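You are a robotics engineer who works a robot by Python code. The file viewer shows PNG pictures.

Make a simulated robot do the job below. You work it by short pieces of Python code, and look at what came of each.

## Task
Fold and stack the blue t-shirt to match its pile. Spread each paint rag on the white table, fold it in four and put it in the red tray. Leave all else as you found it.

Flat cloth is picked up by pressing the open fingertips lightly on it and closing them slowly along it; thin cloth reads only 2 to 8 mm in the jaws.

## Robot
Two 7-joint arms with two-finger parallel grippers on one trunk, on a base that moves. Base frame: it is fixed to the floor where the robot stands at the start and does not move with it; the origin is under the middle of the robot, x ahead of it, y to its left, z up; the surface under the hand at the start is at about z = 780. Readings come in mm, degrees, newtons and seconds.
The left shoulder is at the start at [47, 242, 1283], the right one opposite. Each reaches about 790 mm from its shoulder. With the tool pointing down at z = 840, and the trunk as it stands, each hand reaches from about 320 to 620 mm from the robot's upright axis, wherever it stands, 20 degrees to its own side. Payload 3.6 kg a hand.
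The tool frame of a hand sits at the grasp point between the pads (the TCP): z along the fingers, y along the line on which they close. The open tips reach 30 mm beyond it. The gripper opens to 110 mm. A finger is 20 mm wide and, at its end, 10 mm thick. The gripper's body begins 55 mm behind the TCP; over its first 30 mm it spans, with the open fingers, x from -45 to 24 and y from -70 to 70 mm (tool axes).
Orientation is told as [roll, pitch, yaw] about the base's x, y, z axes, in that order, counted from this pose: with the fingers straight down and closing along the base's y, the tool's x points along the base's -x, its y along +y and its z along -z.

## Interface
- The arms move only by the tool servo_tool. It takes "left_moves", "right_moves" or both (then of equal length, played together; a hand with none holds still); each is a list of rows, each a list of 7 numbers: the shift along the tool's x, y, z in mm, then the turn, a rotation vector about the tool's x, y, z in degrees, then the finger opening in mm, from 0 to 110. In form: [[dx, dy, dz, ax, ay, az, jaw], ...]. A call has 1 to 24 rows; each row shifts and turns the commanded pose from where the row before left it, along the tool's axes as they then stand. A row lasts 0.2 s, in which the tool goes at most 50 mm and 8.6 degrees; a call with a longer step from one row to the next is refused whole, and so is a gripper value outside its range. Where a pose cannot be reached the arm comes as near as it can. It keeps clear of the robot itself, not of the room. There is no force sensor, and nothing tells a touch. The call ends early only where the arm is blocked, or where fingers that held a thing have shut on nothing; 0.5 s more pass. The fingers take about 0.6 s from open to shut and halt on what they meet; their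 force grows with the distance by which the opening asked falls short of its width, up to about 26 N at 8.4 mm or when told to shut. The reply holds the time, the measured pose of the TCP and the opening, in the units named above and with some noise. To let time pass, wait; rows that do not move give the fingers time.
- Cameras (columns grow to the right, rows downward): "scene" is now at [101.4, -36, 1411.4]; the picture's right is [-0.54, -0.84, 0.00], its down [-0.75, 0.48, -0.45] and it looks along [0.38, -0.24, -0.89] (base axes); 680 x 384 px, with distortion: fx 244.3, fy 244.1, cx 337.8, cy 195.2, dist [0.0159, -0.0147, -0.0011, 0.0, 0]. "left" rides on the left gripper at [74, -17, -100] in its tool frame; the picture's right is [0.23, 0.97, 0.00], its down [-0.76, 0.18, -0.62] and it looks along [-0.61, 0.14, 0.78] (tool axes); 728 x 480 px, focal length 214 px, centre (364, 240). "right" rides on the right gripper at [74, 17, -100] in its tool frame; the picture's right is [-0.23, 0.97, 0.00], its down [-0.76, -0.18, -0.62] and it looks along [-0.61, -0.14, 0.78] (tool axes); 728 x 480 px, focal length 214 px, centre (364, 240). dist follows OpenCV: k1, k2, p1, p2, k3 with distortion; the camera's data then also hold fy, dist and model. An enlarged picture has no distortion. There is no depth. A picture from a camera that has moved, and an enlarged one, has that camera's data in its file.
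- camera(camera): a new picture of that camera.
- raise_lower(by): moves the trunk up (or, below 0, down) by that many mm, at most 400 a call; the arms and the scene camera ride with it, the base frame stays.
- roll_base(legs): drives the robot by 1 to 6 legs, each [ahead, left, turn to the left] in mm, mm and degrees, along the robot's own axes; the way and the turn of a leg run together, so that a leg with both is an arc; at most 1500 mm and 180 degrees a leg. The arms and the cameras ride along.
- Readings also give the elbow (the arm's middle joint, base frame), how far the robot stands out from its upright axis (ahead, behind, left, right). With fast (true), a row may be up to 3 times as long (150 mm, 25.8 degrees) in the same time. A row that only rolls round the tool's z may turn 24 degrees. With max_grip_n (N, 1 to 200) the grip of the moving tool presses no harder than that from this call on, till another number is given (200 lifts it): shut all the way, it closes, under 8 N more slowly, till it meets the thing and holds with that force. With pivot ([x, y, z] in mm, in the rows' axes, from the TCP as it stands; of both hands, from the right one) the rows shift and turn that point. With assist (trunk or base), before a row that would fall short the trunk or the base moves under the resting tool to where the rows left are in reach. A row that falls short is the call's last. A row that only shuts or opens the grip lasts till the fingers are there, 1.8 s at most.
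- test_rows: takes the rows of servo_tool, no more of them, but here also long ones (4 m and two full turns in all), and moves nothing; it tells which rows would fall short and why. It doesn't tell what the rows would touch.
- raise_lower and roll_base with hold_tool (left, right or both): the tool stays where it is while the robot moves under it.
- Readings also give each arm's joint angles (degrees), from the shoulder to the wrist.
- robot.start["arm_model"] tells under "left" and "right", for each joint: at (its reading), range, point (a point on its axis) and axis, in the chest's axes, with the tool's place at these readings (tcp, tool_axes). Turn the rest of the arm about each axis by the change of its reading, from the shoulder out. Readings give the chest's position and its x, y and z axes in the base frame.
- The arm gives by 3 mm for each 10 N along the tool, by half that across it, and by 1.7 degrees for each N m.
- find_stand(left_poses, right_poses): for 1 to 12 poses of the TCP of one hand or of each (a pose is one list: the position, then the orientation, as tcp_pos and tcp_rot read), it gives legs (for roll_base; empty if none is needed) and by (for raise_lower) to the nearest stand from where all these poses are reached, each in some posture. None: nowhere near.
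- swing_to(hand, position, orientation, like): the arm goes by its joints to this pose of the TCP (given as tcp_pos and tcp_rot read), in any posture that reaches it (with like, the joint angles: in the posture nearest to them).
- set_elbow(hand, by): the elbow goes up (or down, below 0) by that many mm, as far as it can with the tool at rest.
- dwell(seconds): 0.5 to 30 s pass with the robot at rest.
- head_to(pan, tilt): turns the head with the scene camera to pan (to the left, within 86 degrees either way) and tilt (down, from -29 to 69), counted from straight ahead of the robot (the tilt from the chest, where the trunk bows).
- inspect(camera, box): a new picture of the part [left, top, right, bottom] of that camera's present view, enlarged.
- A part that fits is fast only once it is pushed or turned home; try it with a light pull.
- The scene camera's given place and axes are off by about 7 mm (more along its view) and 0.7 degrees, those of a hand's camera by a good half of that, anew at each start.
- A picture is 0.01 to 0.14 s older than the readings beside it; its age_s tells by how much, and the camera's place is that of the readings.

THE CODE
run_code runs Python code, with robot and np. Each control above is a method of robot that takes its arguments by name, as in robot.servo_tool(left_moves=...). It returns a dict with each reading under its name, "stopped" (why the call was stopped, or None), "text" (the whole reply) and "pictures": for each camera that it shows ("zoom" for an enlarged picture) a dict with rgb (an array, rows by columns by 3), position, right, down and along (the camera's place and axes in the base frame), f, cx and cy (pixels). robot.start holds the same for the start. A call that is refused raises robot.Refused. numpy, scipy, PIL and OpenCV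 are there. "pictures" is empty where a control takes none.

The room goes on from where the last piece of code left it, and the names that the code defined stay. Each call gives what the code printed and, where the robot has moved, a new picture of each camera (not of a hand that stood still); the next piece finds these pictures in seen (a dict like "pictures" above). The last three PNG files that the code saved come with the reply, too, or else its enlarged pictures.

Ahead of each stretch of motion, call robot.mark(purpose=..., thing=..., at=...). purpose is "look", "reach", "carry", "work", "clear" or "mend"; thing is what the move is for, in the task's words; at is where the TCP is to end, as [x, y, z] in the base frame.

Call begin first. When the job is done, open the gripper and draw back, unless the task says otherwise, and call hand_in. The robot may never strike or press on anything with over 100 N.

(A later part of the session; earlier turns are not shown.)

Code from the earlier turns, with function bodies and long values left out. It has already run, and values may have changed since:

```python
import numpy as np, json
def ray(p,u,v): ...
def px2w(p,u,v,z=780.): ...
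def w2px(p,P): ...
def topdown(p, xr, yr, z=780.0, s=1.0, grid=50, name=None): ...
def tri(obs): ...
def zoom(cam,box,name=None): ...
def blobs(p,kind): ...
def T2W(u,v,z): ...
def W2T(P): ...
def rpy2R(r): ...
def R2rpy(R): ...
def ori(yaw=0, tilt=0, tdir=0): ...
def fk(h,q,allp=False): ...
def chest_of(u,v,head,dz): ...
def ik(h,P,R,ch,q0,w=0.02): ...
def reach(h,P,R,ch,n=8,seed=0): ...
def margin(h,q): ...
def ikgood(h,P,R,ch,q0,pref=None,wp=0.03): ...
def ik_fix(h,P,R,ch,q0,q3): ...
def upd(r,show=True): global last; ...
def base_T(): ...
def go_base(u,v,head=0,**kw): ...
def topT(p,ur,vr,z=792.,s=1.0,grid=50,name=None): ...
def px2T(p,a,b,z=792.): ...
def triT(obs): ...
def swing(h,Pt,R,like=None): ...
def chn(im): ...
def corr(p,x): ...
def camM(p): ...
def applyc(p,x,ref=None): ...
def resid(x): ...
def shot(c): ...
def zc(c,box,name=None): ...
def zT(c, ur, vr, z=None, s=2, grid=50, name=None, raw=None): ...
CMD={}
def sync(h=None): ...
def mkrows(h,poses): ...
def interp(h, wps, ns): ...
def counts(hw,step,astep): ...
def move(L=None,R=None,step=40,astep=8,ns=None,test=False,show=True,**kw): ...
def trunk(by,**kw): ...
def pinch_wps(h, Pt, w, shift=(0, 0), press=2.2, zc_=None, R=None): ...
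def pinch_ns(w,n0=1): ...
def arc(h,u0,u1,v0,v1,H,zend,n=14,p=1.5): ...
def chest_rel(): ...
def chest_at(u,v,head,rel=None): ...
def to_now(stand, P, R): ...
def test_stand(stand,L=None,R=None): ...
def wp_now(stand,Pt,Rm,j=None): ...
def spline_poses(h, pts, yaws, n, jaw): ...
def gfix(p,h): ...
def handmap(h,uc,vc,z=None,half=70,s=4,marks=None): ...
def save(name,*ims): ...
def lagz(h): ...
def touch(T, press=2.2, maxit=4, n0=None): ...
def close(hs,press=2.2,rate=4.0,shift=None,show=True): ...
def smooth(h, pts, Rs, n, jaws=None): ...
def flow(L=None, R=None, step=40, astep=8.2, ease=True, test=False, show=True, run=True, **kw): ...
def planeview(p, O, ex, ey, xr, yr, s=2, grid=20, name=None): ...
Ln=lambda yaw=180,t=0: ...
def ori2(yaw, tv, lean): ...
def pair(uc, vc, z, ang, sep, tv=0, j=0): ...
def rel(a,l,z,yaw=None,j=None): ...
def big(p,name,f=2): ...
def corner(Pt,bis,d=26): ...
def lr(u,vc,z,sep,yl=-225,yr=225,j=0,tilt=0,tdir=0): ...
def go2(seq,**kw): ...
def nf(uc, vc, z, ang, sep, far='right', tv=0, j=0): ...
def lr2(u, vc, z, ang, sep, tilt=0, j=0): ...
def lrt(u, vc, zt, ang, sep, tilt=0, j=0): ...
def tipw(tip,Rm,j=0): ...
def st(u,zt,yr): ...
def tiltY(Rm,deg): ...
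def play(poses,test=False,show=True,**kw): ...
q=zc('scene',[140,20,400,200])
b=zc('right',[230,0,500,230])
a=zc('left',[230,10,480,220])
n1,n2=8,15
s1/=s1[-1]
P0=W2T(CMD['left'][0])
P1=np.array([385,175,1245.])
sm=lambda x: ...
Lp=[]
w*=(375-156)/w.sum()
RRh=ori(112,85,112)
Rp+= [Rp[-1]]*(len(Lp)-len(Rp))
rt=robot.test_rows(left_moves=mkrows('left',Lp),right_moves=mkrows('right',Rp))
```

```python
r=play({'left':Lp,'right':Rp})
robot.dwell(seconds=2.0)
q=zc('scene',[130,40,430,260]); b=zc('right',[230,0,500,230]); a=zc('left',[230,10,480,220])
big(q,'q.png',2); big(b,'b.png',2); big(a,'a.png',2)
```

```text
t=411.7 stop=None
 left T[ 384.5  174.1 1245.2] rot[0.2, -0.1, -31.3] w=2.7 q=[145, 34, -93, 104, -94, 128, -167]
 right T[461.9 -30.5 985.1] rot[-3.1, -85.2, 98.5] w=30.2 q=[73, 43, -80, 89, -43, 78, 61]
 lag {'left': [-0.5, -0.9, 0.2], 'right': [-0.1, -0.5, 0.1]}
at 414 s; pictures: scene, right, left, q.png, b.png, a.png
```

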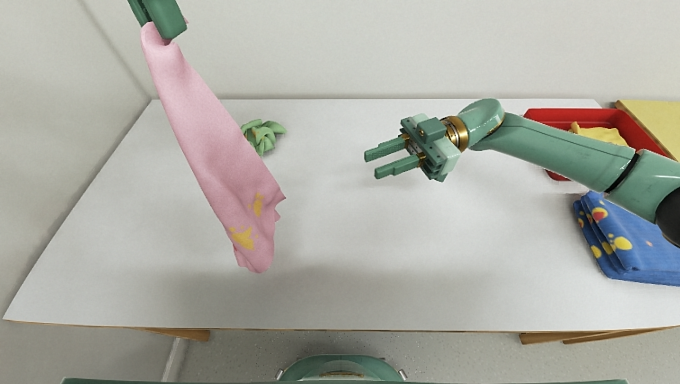

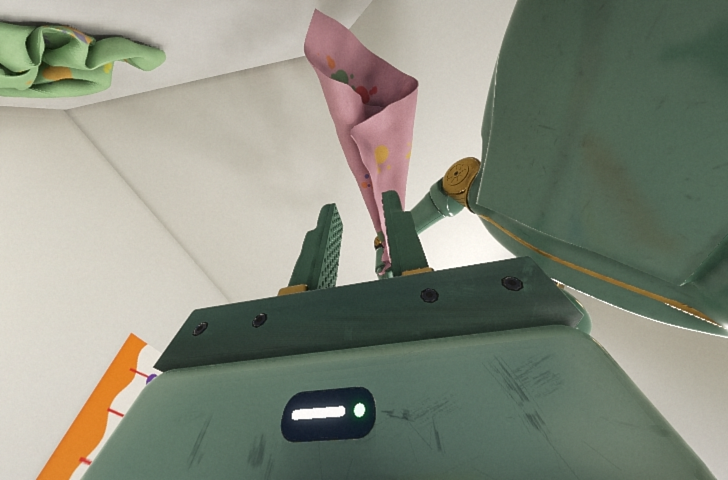

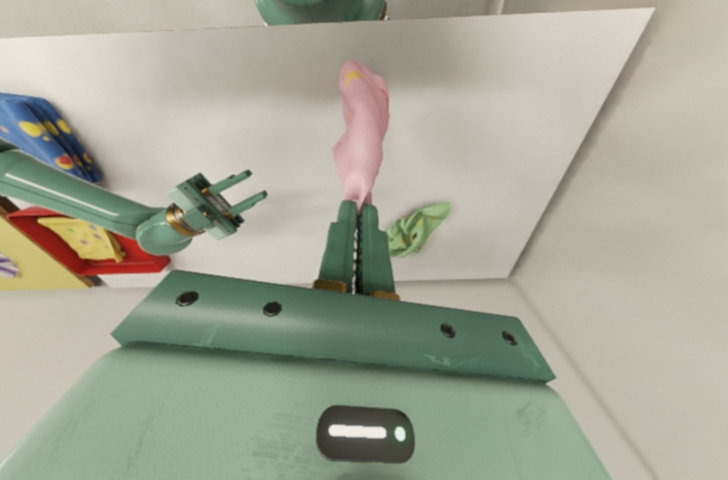

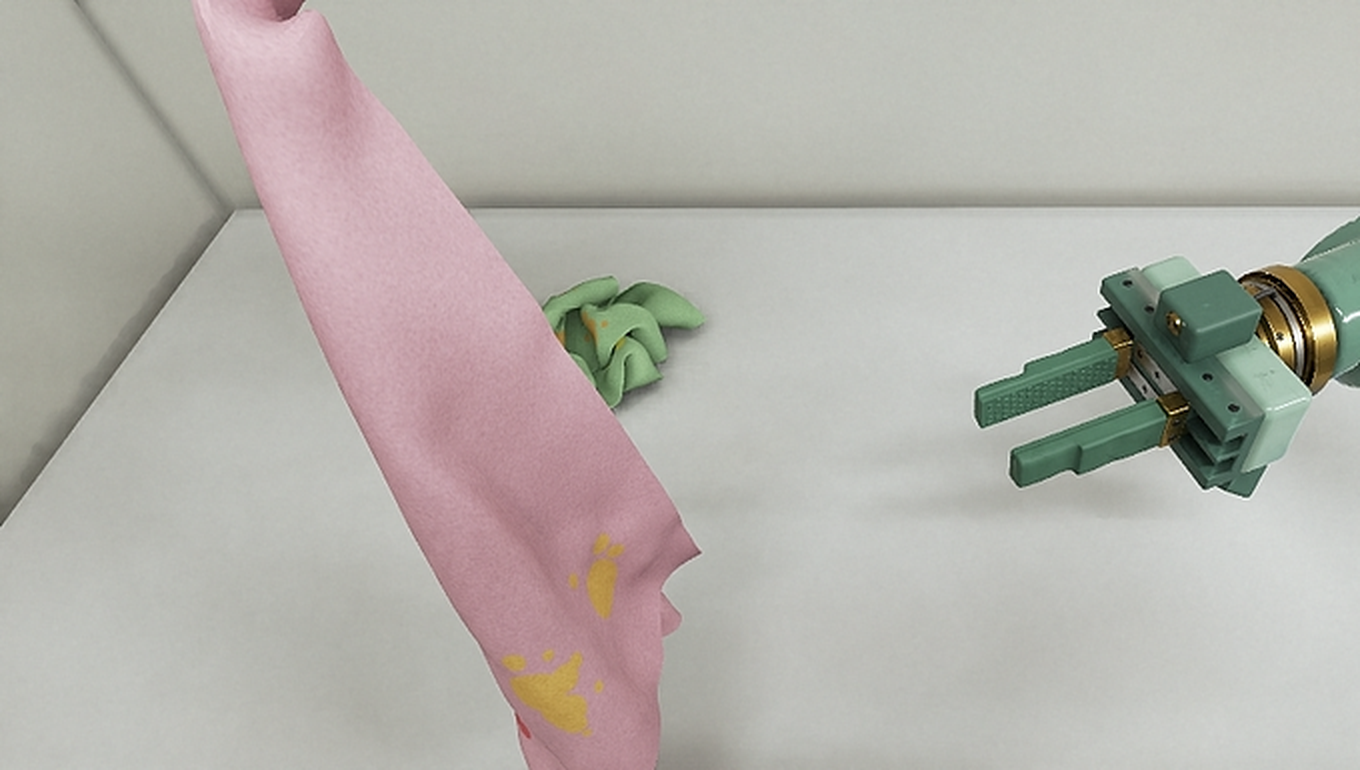

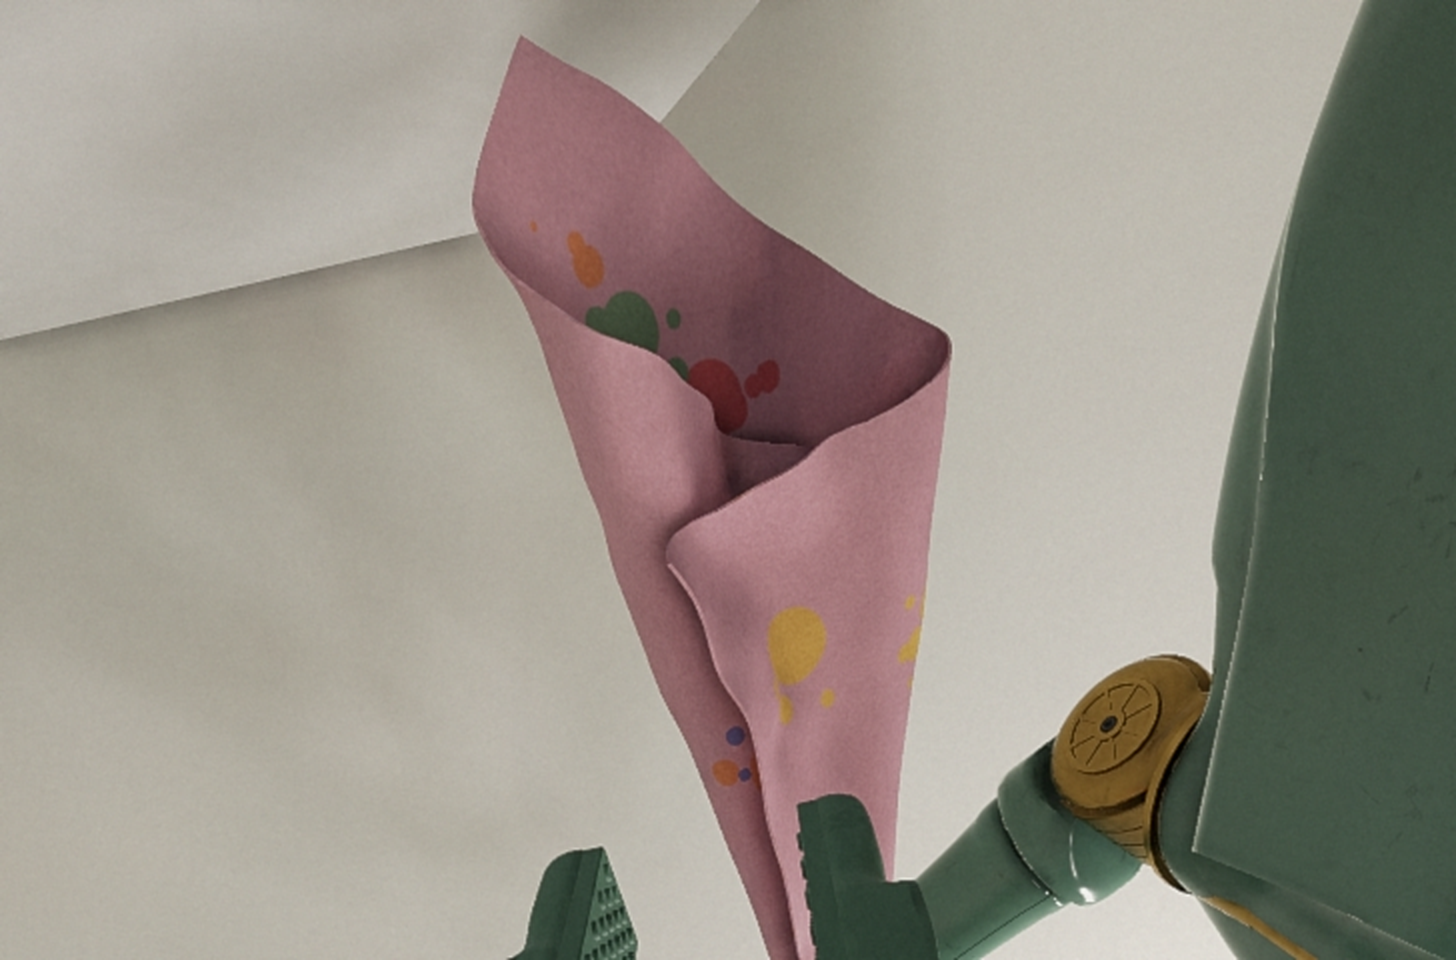

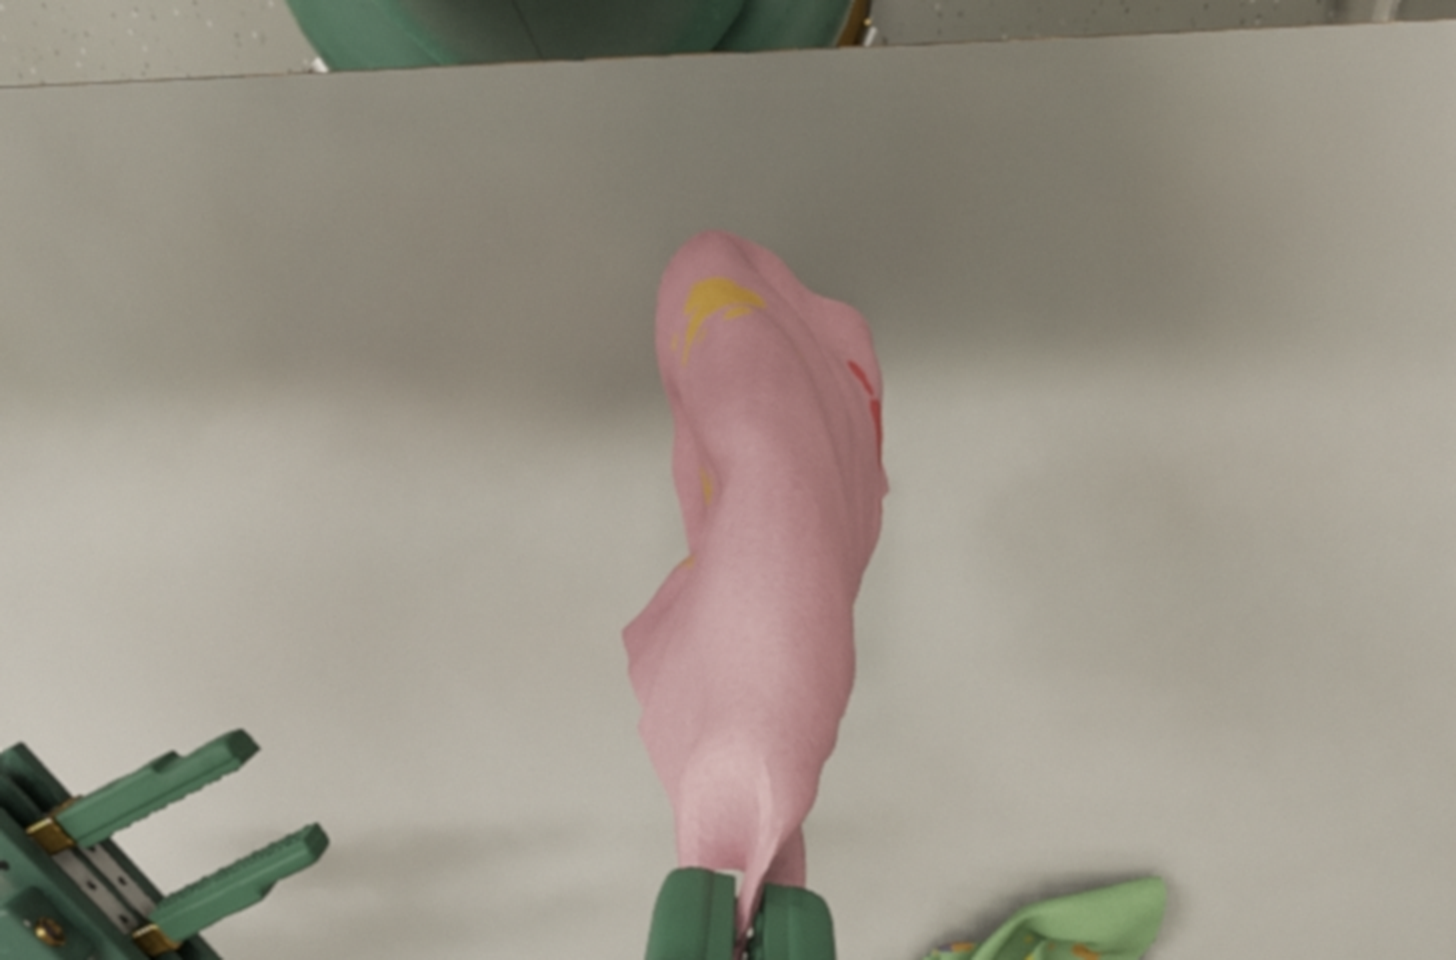

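```python
print('A',triT([(q,350,276),(b,334,282),(a,311,317)]))
print('bend',triT([(q,331,297),(b,340,267),(a,345,280)]))
print('edge',triT([(q,339,257),(b,346,300)]))
print('dot',triT([(q,301,293),(b,398,321)]))
for i in range(2):
    q=zc('scene',[230,150,330,240]); b=zc('right',[310,80,410,180]); save('h%d.png'%i,q['rgb'],b['rgb'])
    import time; time.sleep(0.4)
```

```text
A (array([411. , 128.1, 953.6]), array([5.8, 2.8, 5.6]))
bend (array([393. , 151.1, 946.3]), array([0.6, 4.7, 5.3]))
edge (array([411.4, 139.5, 969.7]), array([10.6, 10.6]))
dot (array([366.2, 161.7, 991.6]), array([3.4, 3.4]))
at 414 s; pictures: h0.png, h1.png
```

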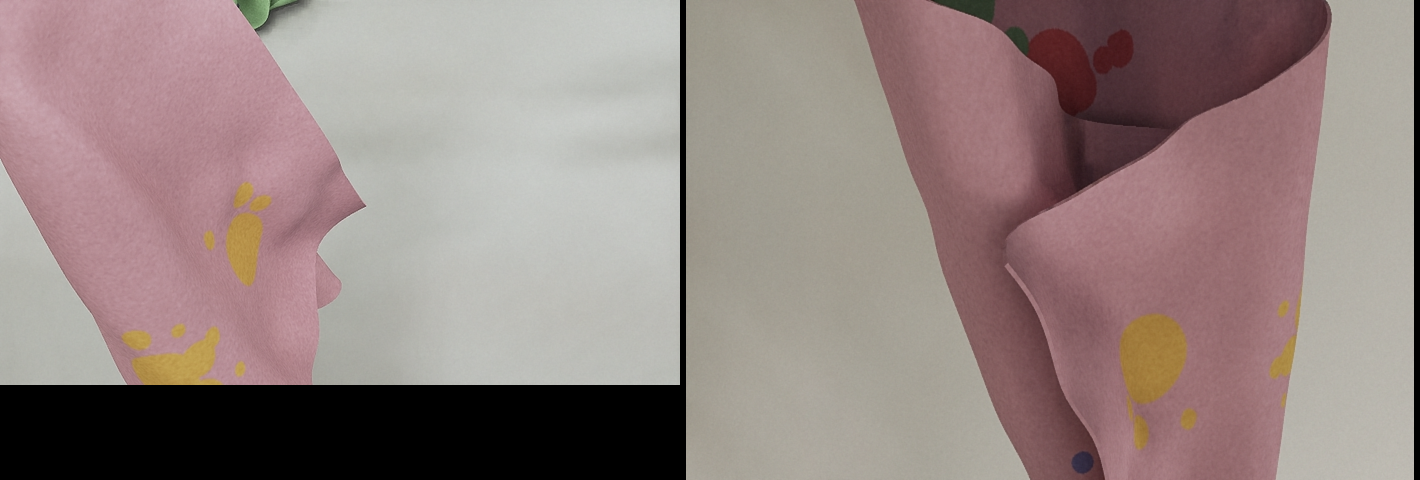

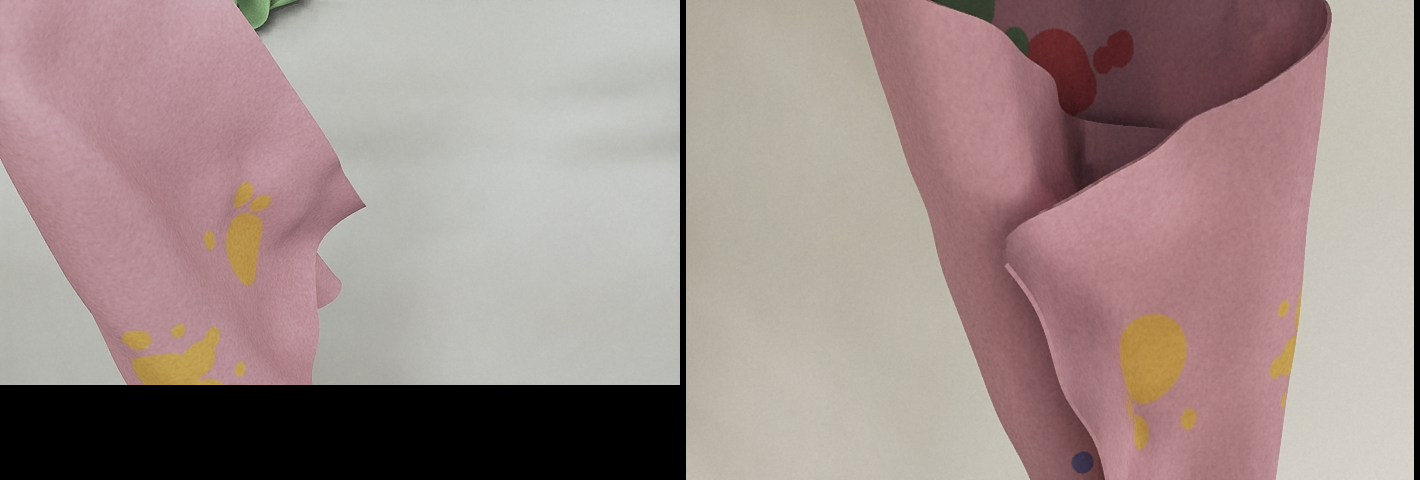

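```python
a=zc('left',[310,120,390,180],'a.png')
A,res=triT([(q,366,206),(b,320,265)]); print('A',A,res, np.round(w2px(a,T2W(*A))))
print('dot',triT([(q,244,243),(b,467,357)]),triT([(q,262,203),(b,455,430)]))
def along(p,x,y,p2,ts):
    P0=np.array(p['position']); d=p['along']+np.array(p['right'])*(x-p['cx'])/p['f']+np.array(p['down'])*(y-p['cy'])/p['f']; d/=np.linalg.norm(d)
    for t in ts: X=P0+d*t; print('  ',W2T(X).round(0),np.round(w2px(p2,X)))
for xy in [(355,318),(377,395),(322,238),(345,215),(400,185)]:
    print(xy); along(b,*xy,q,range(260,330,10))
```

```text
A [410.8 132.7 952.7] [2.1 2.1] [266. 226.]
dot (array([366.5, 161.5, 992.6]), array([3.8, 3.8])) (array([ 375.7,  153.4, 1008.1]), array([1.1, 1.1]))
(355, 318)
   [411. 108. 961.] [425. 198.]
   [408. 118. 963.] [399. 202.]
   [405. 127. 965.] [374. 206.]
   [402. 137. 966.] [348. 210.]
   [399. 146. 968.] [321. 214.]
   [396. 155. 969.] [294. 219.]
   [393. 165. 971.] [267. 223.]
(377, 395)
   [412. 105. 979.] [427. 171.]
   [409. 114. 981.] [401. 174.]
   [406. 123. 983.] [375. 177.]
   [403. 133. 985.] [348. 180.]
   [400. 142. 988.] [320. 184.]
   [397. 151. 990.] [292. 187.]
   [394. 160. 992.] [264. 190.]
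(322, 238)
   [413. 111. 944.] [424. 218.]
   [411. 121. 945.] [399. 222.]
   [408. 130. 946.] [375. 227.]
   [405. 140. 947.] [350. 232.]
   [402. 149. 948.] [325. 237.]
   [399. 159. 948.] [299. 242.]
   [396. 168. 949.] [273. 247.]
(345, 215)
   [407. 110. 941.] [427. 234.]
   [404. 119. 942.] [403. 240.]
   [401. 129. 942.] [379. 245.]
   [398. 138. 943.] [354. 251.]
   [395. 148. 944.] [329. 257.]
   [392. 157. 945.] [303. 262.]
   [389. 166. 946.] [278. 268.]
(400, 185)
   [395. 105. 938.] [436. 264.]
   [391. 115. 939.] [412. 271.]
   [388. 124. 939.] [388. 278.]
   [384. 133. 940.] [363. 285.]
   [380. 143. 941.] [338. 292.]
   [377. 152. 941.] [312. 299.]
   [373. 161. 942.] [287. 307.]
at 414 s; pictures: a.png
```

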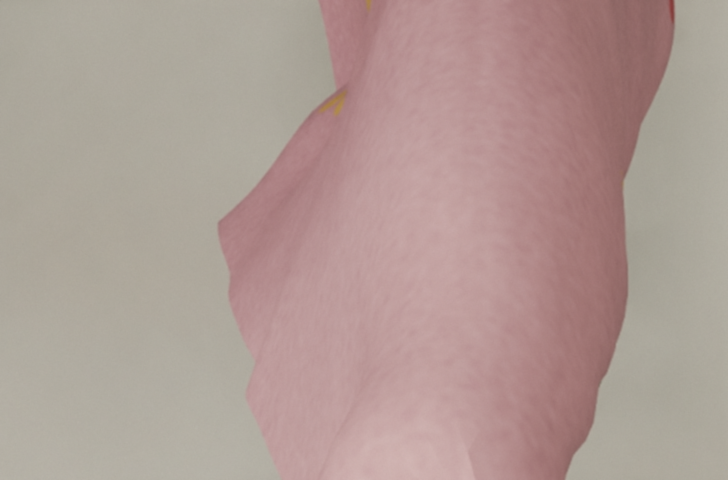

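```python
RRh=ori(130,85,130)
robot.mark(purpose='reach',thing='pink paint rag',at=[float(x) for x in T2W(410,131,967)])
r=flow(R=[((466,50,972),ori(124,85,124),32),((442,94,967),RRh,32)],test=True,step=30)
q=zc('scene',[230,150,350,240]); b=zc('right',[290,110,450,260]); a=zc('left',[290,110,390,190]); save('h.png',q['rgb'],b['rgb']); big(a,'a.png',1)
```

```text
every row is in reach
t=415.4 stop=None
 left T[ 384.7  174.5 1244.6] rot[0.1, 0.0, -31.7] w=2.7 q=[145, 34, -93, 104, -94, 128, -167]
 right T[441.5  93.5 967.5] rot[0.0, -85.3, 113.4] w=30.2 q=[76, 17, -85, 70, -50, 90, 54]
 lag {'right': [-0.5, -0.5, 0.5]}
at 416 s; pictures: scene, right, h.png, a.png
```

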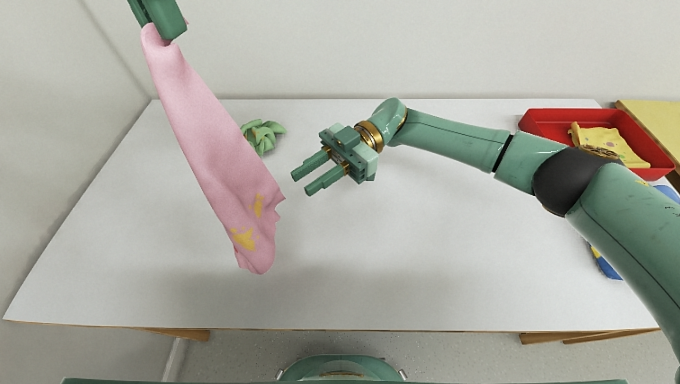

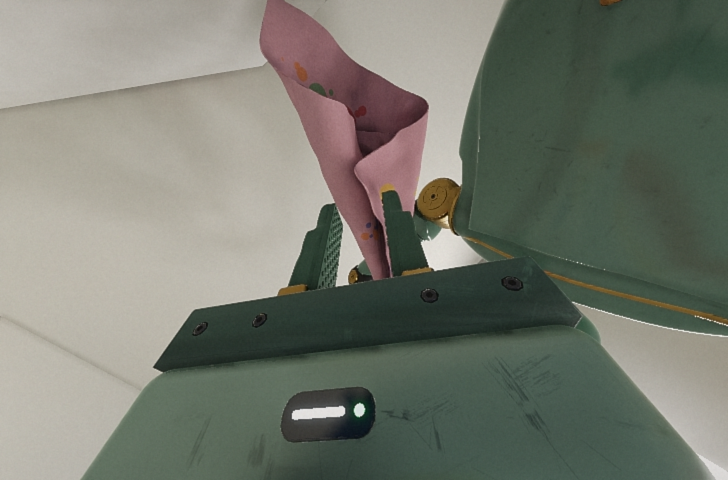

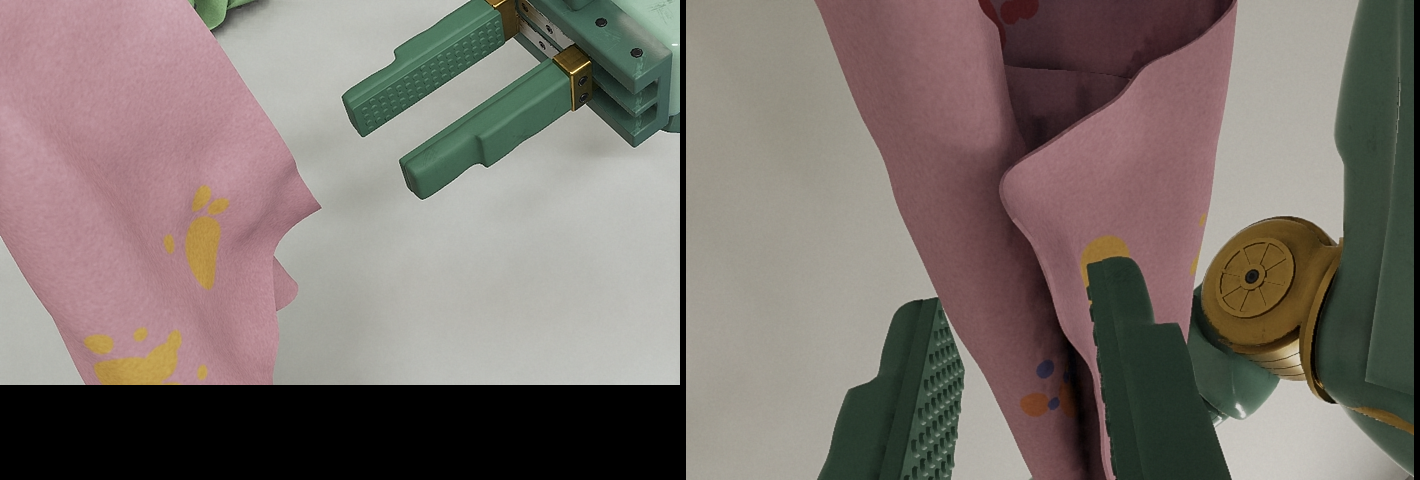

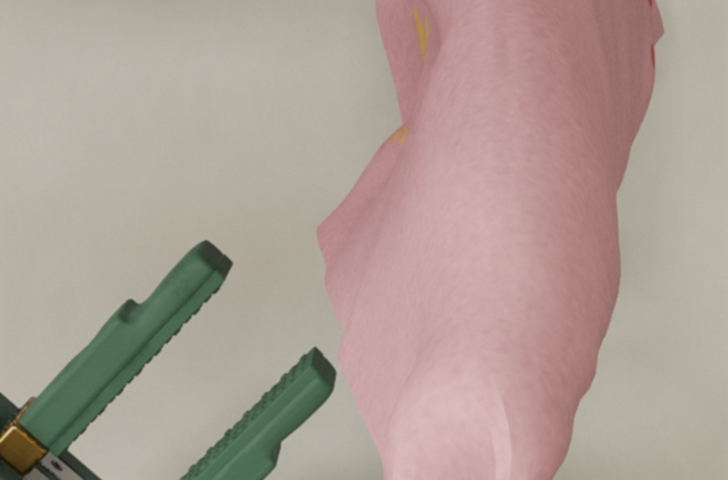

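```python
r=move(R=[((419,120,965),RRh,32),((411.5,128,964),RRh,24),((411,128.5,964),RRh,0),((411,128.5,964.3),RRh,0)],ns=[3,2,3,2])
q=zc('scene',[230,150,350,240]); b=zc('right',[290,110,450,260]); save('h.png',q['rgb'],b['rgb'])
```

```text
t=423.0 stop=None
 left T[ 384.7  174.5 1244.6] rot[0.1, 0.0, -31.7] w=2.7 q=[145, 34, -93, 104, -94, 128, -167]
 right T[410.5 128.3 964.5] rot[0.6, -85.4, 112.7] w=2.1 q=[74, 15, -85, 75, -49, 81, 60]
 lag {'right': [-0.5, -0.2, 0.2]}
at 423 s; pictures: scene, right, h.png
```

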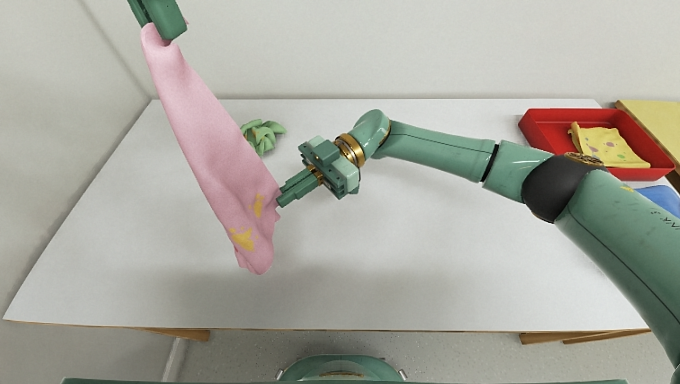

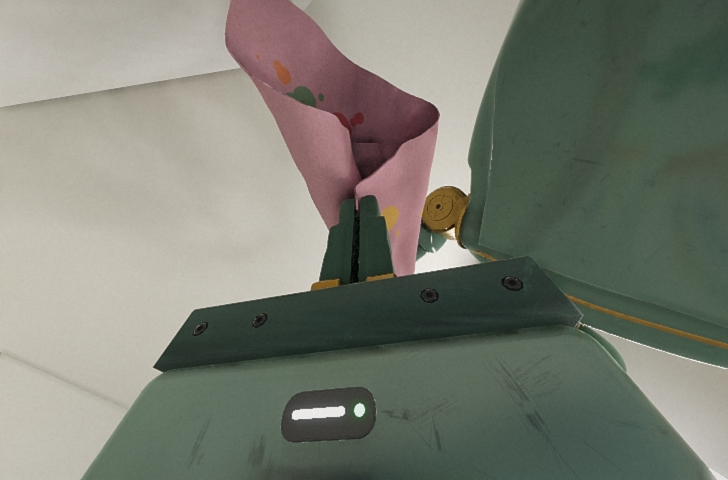

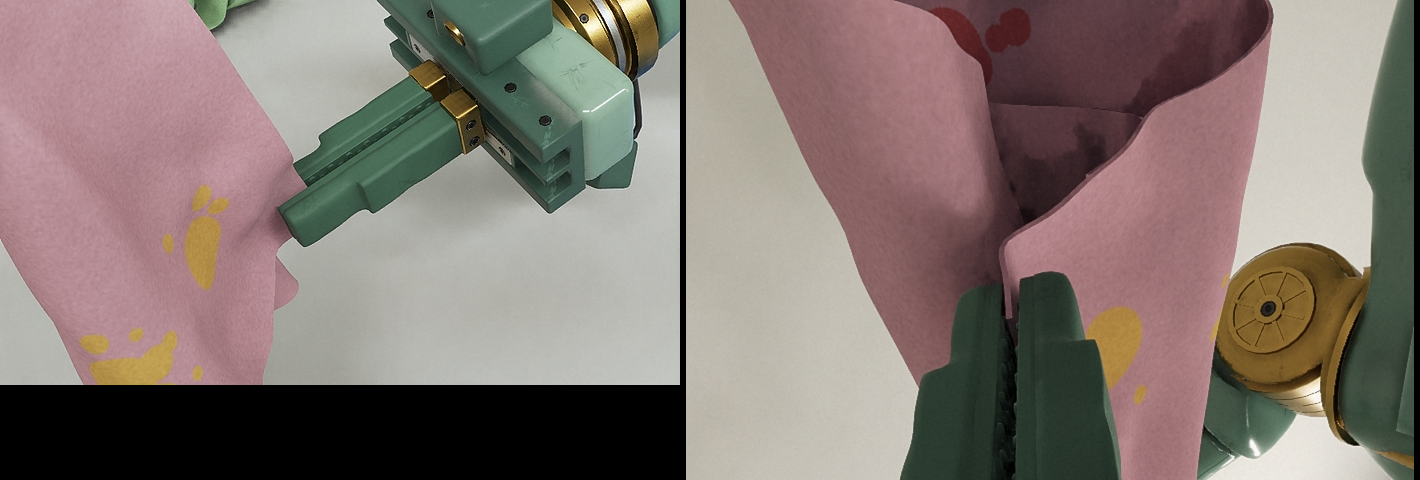

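```python
Lw=[tipw((375,172,1215),ori(-352)),tipw((350,165,1195),ori(-325)),tipw((325,155,1132),ori(-298))]
Rw=[tipw((385,48,1000),ori(112,60,112)),tipw((355,-50,1071),ori(99,30,99)),tipw((325,-100,1122),ori(90))]
robot.mark(purpose='work',thing='pink paint rag',at=[float(x) for x in T2W(325,-100,1152)])
r=flow(L=Lw,R=Rw,test=True,step=30)
q=zc('scene',[130,120,550,340]); big(q,'q.png',2)
```

```text
every row is in reach
t=426.3 stop=None
 left T[ 324.9  154.3 1161.7] rot[0.1, -0.1, 45.4] w=2.7 q=[135, 35, -86, 125, -90, 114, -64]
 right T[ 325.2 -100.5 1152. ] rot[0.2, -0.2, 73.5] w=2.1 q=[149, 41, -103, 129, -80, 102, 140]
 lag {'left': [-0.1, -0.7, -0.3], 'right': [0.2, -0.5, 0.0]}
at 427 s; pictures: scene, right, left, q.png
```

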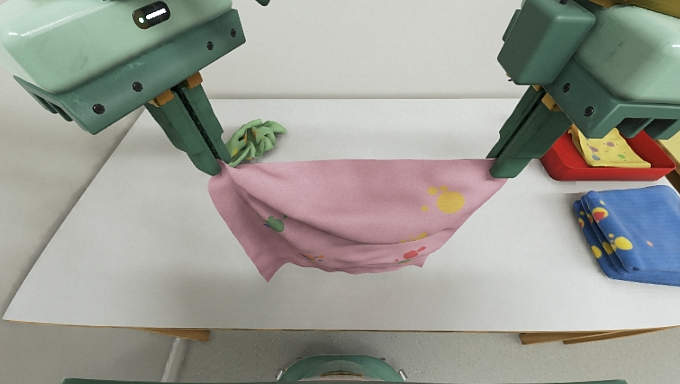

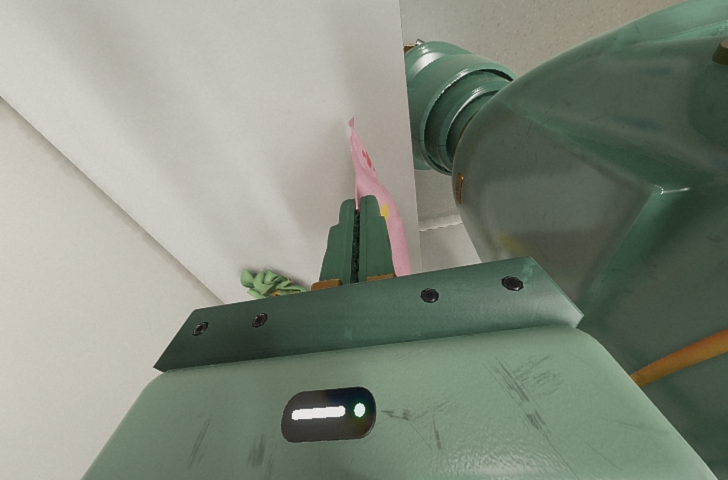

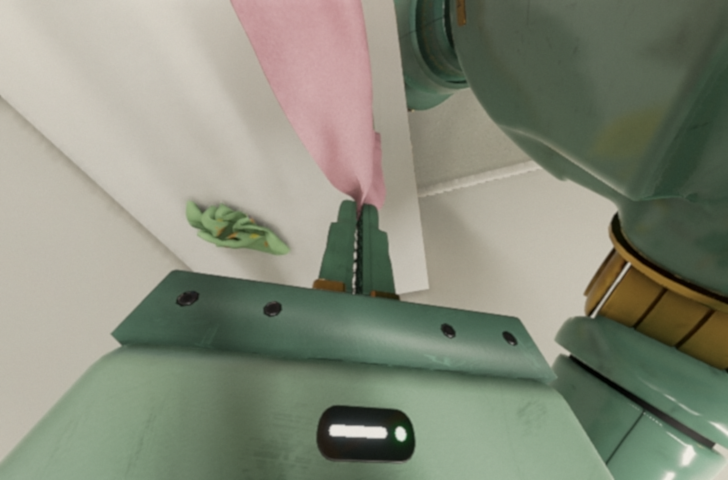

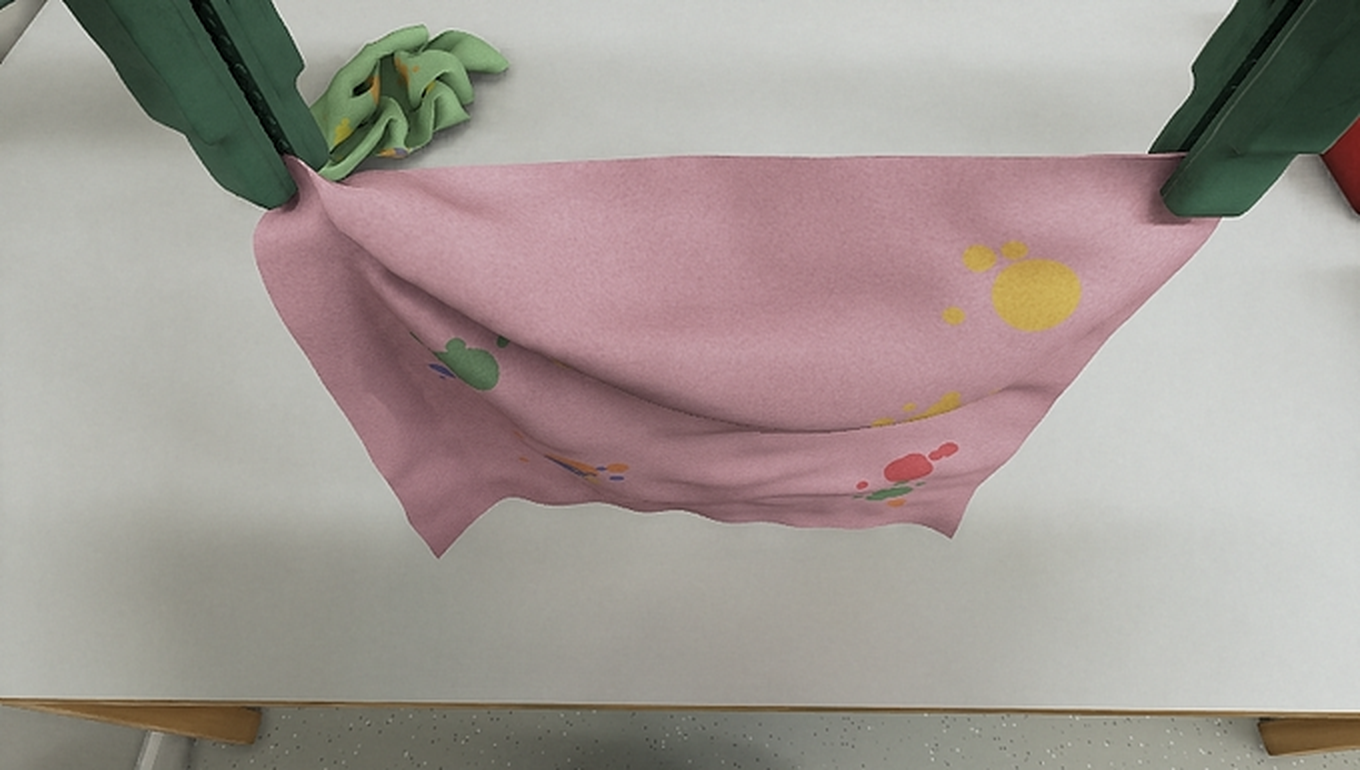

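```python
b=zc('right',[300,90,420,190])
print(triT([(q,476,269),(shot('right'),351,118)]))
vc=22; sp=256
robot.mark(purpose='work',thing='pink paint rag',at=[float(x) for x in T2W(625,vc-sp/2,820)])
def st(u,zt,yl,du): return [tipw((u-du,vc+sp/2,zt+2),ori(yl)),tipw((u,vc-sp/2,zt-3),ori(90))]
r=go2([st(332,1080,-299,0),st(478,938,-305,8),st(594,824,-312,16),st(622,793,-315,20)],test=True,step=36)
q=zT('scene',(260,720),(-220,240),s=2,name='m.png',raw='q.png')
```

```text
(array([ 331.7, -117.5,  813.1]), array([13.4, 13.4]))
every row is in reach
t=432.6 stop=None
 left T[601.3 149.3 824. ] rot[0.0, -0.1, 28.7] w=2.7 q=[93, 13, -110, 60, -108, 81, -110]
 right T[ 621.8 -106.2  819.1] rot[-0.1, 0.0, 73.7] w=2.1 q=[96, 13, -120, 54, -95, 75, 107]
 lag {'left': [-0.7, -0.7, -1.0], 'right': [-0.2, -0.2, -0.9]}
at 433 s; pictures: scene, right, left, q.png, m.png
```

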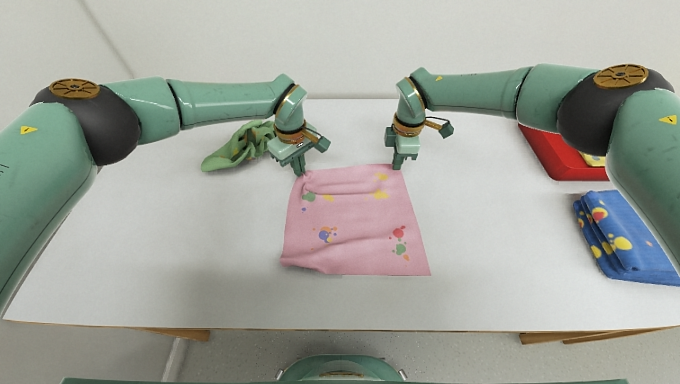

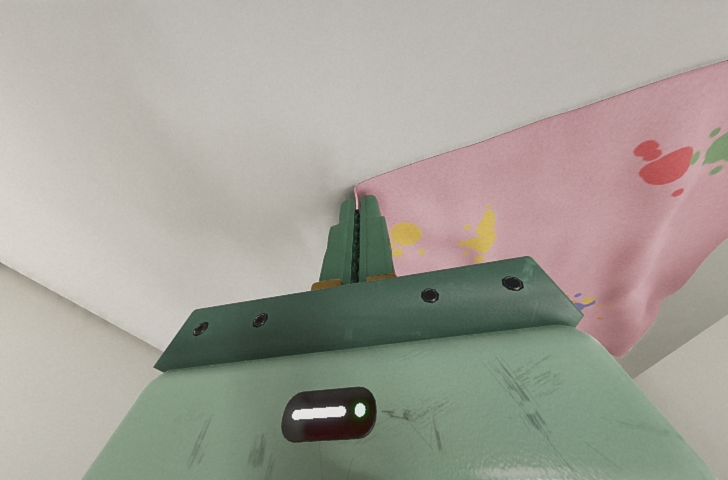

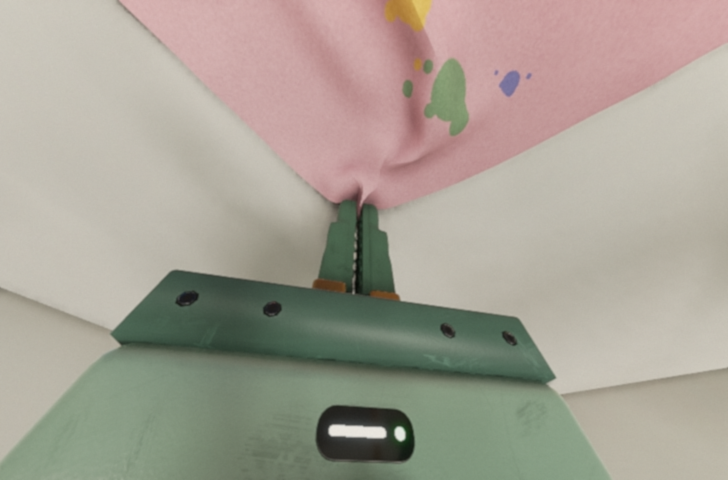

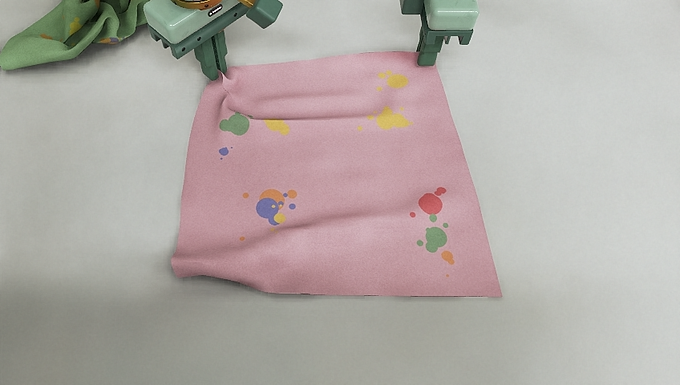

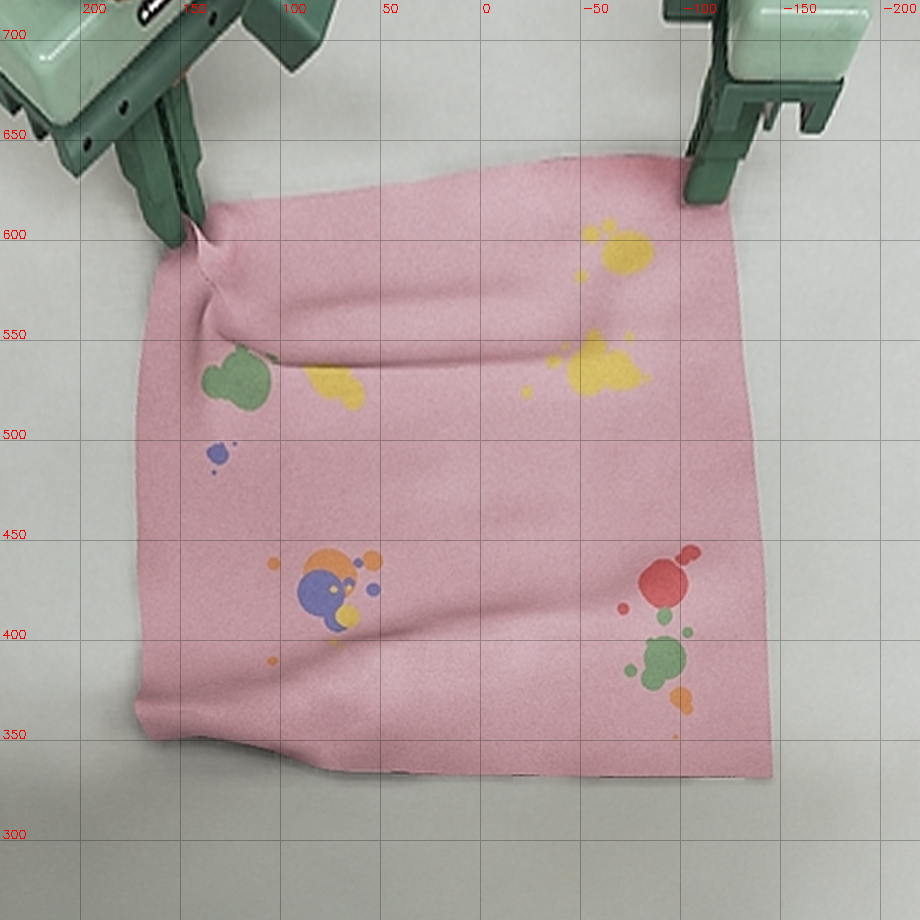

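```python
r=go2([[tipw((640,153,795),ori(-315)),tipw((642,-105,790),ori(90))]],step=12,test=True)
q=zT('scene',(260,720),(-220,240),s=2,name='m.png',raw='q.png')
```

```text
every row is in reach
t=434.1 stop=None
 left T[638.8 152.3 825.2] rot[0.0, 0.0, 28.7] w=2.7 q=[91, 5, -109, 41, -104, 84, -124]
 right T[ 641.3 -105.2  820. ] rot[-0.2, 0.0, 73.7] w=2.1 q=[94, 9, -119, 44, -93, 78, 100]
 lag {'left': [-1.2, -0.7, 0.2], 'right': [-0.7, -0.2, 0.0]}
at 434 s; pictures: scene, right, left, q.png, m.png
```

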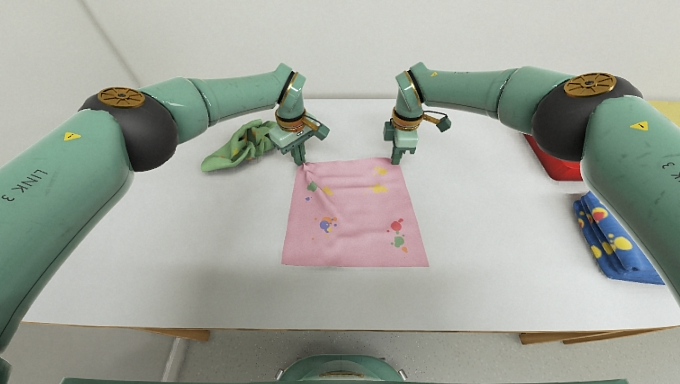

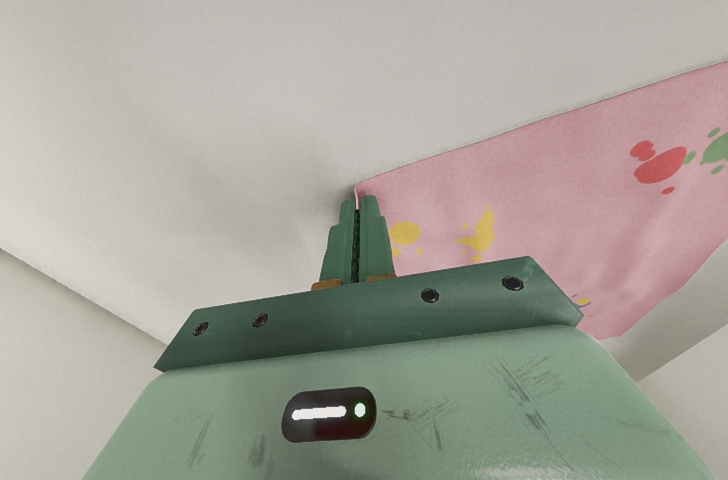

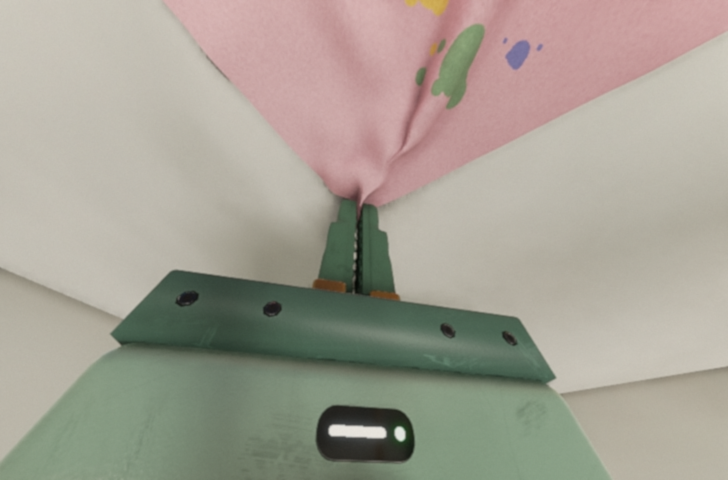

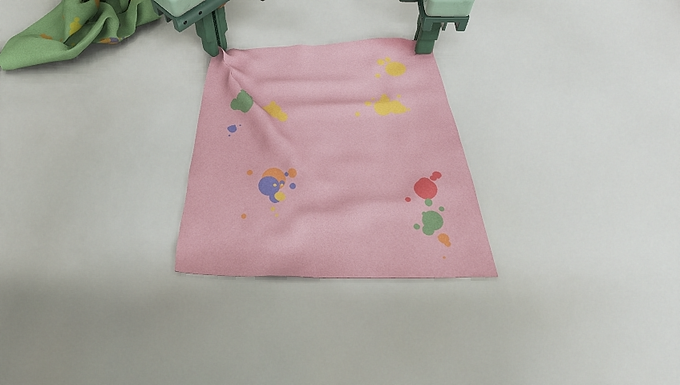

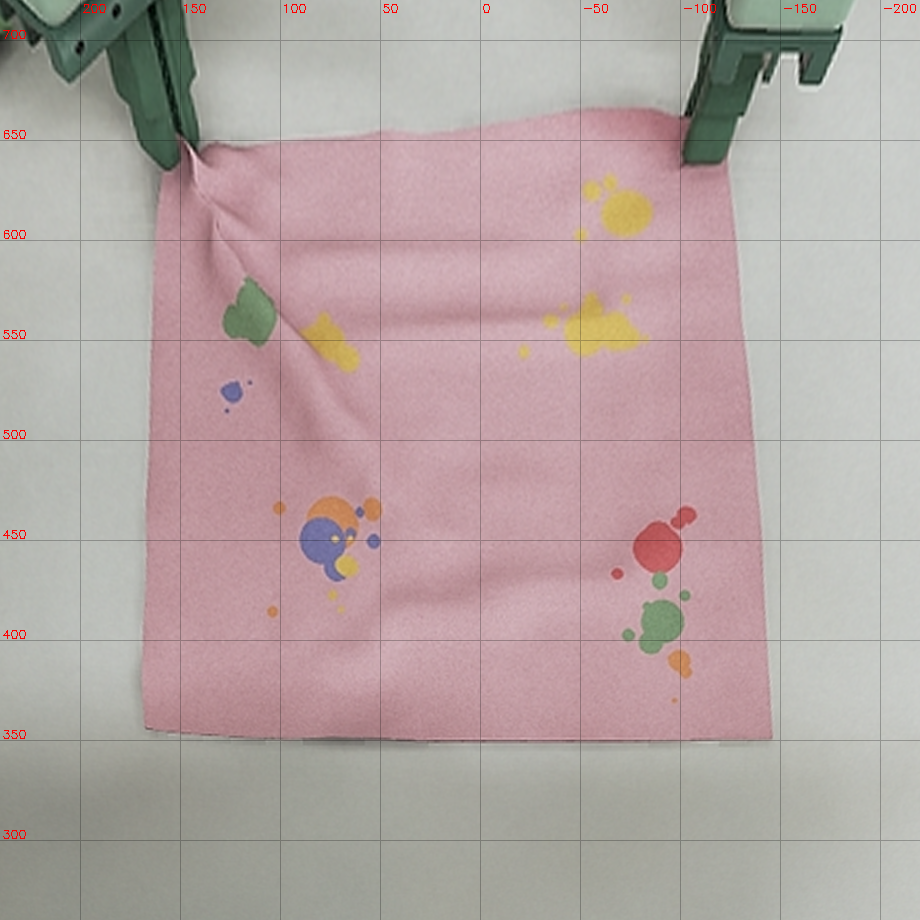

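```python
robot.mark(purpose='clear',thing='pink paint rag',at=[float(x) for x in T2W(600,-110,875)])
Lw=[((641,156,816),None,0),((641,157,814.8),None,16),((641,159,814.2),None,38),((640,162,832),None,40),((590,190,880),ori(-300),44)]
Rw=[((642,-108,818),None,0),((648,-110,818),None,14),((657,-113,818),None,26),((655,-116,836),None,28),((620,-120,880),ori(105),40)]
hw={'left':Lw,'right':Rw}; ns=[1,2,3,1,2]
rt=move(L=Lw,R=Rw,ns=ns,test=True)
if 'every row' in rt['text']:
    r=move(L=Lw,R=Rw,ns=ns)
q=zT('scene',(280,740),(-220,240),s=2,name='m.png',raw='q.png')
```

```text
every row is in reach
t=436.5 stop=None
 left T[589.2 190.  880. ] rot[0.0, -0.1, 43.7] w=42.2 q=[101, 23, -110, 74, -108, 85, -95]
 right T[ 620.  -120.   880.1] rot[-0.2, 0.2, 88.3] w=40.1 q=[104, 18, -120, 63, -95, 80, 93]
 lag {'left': [-0.8, -0.0, 0.0], 'right': [0.0, -0.0, 0.1]}
at 437 s; pictures: scene, right, left, q.png, m.png
```

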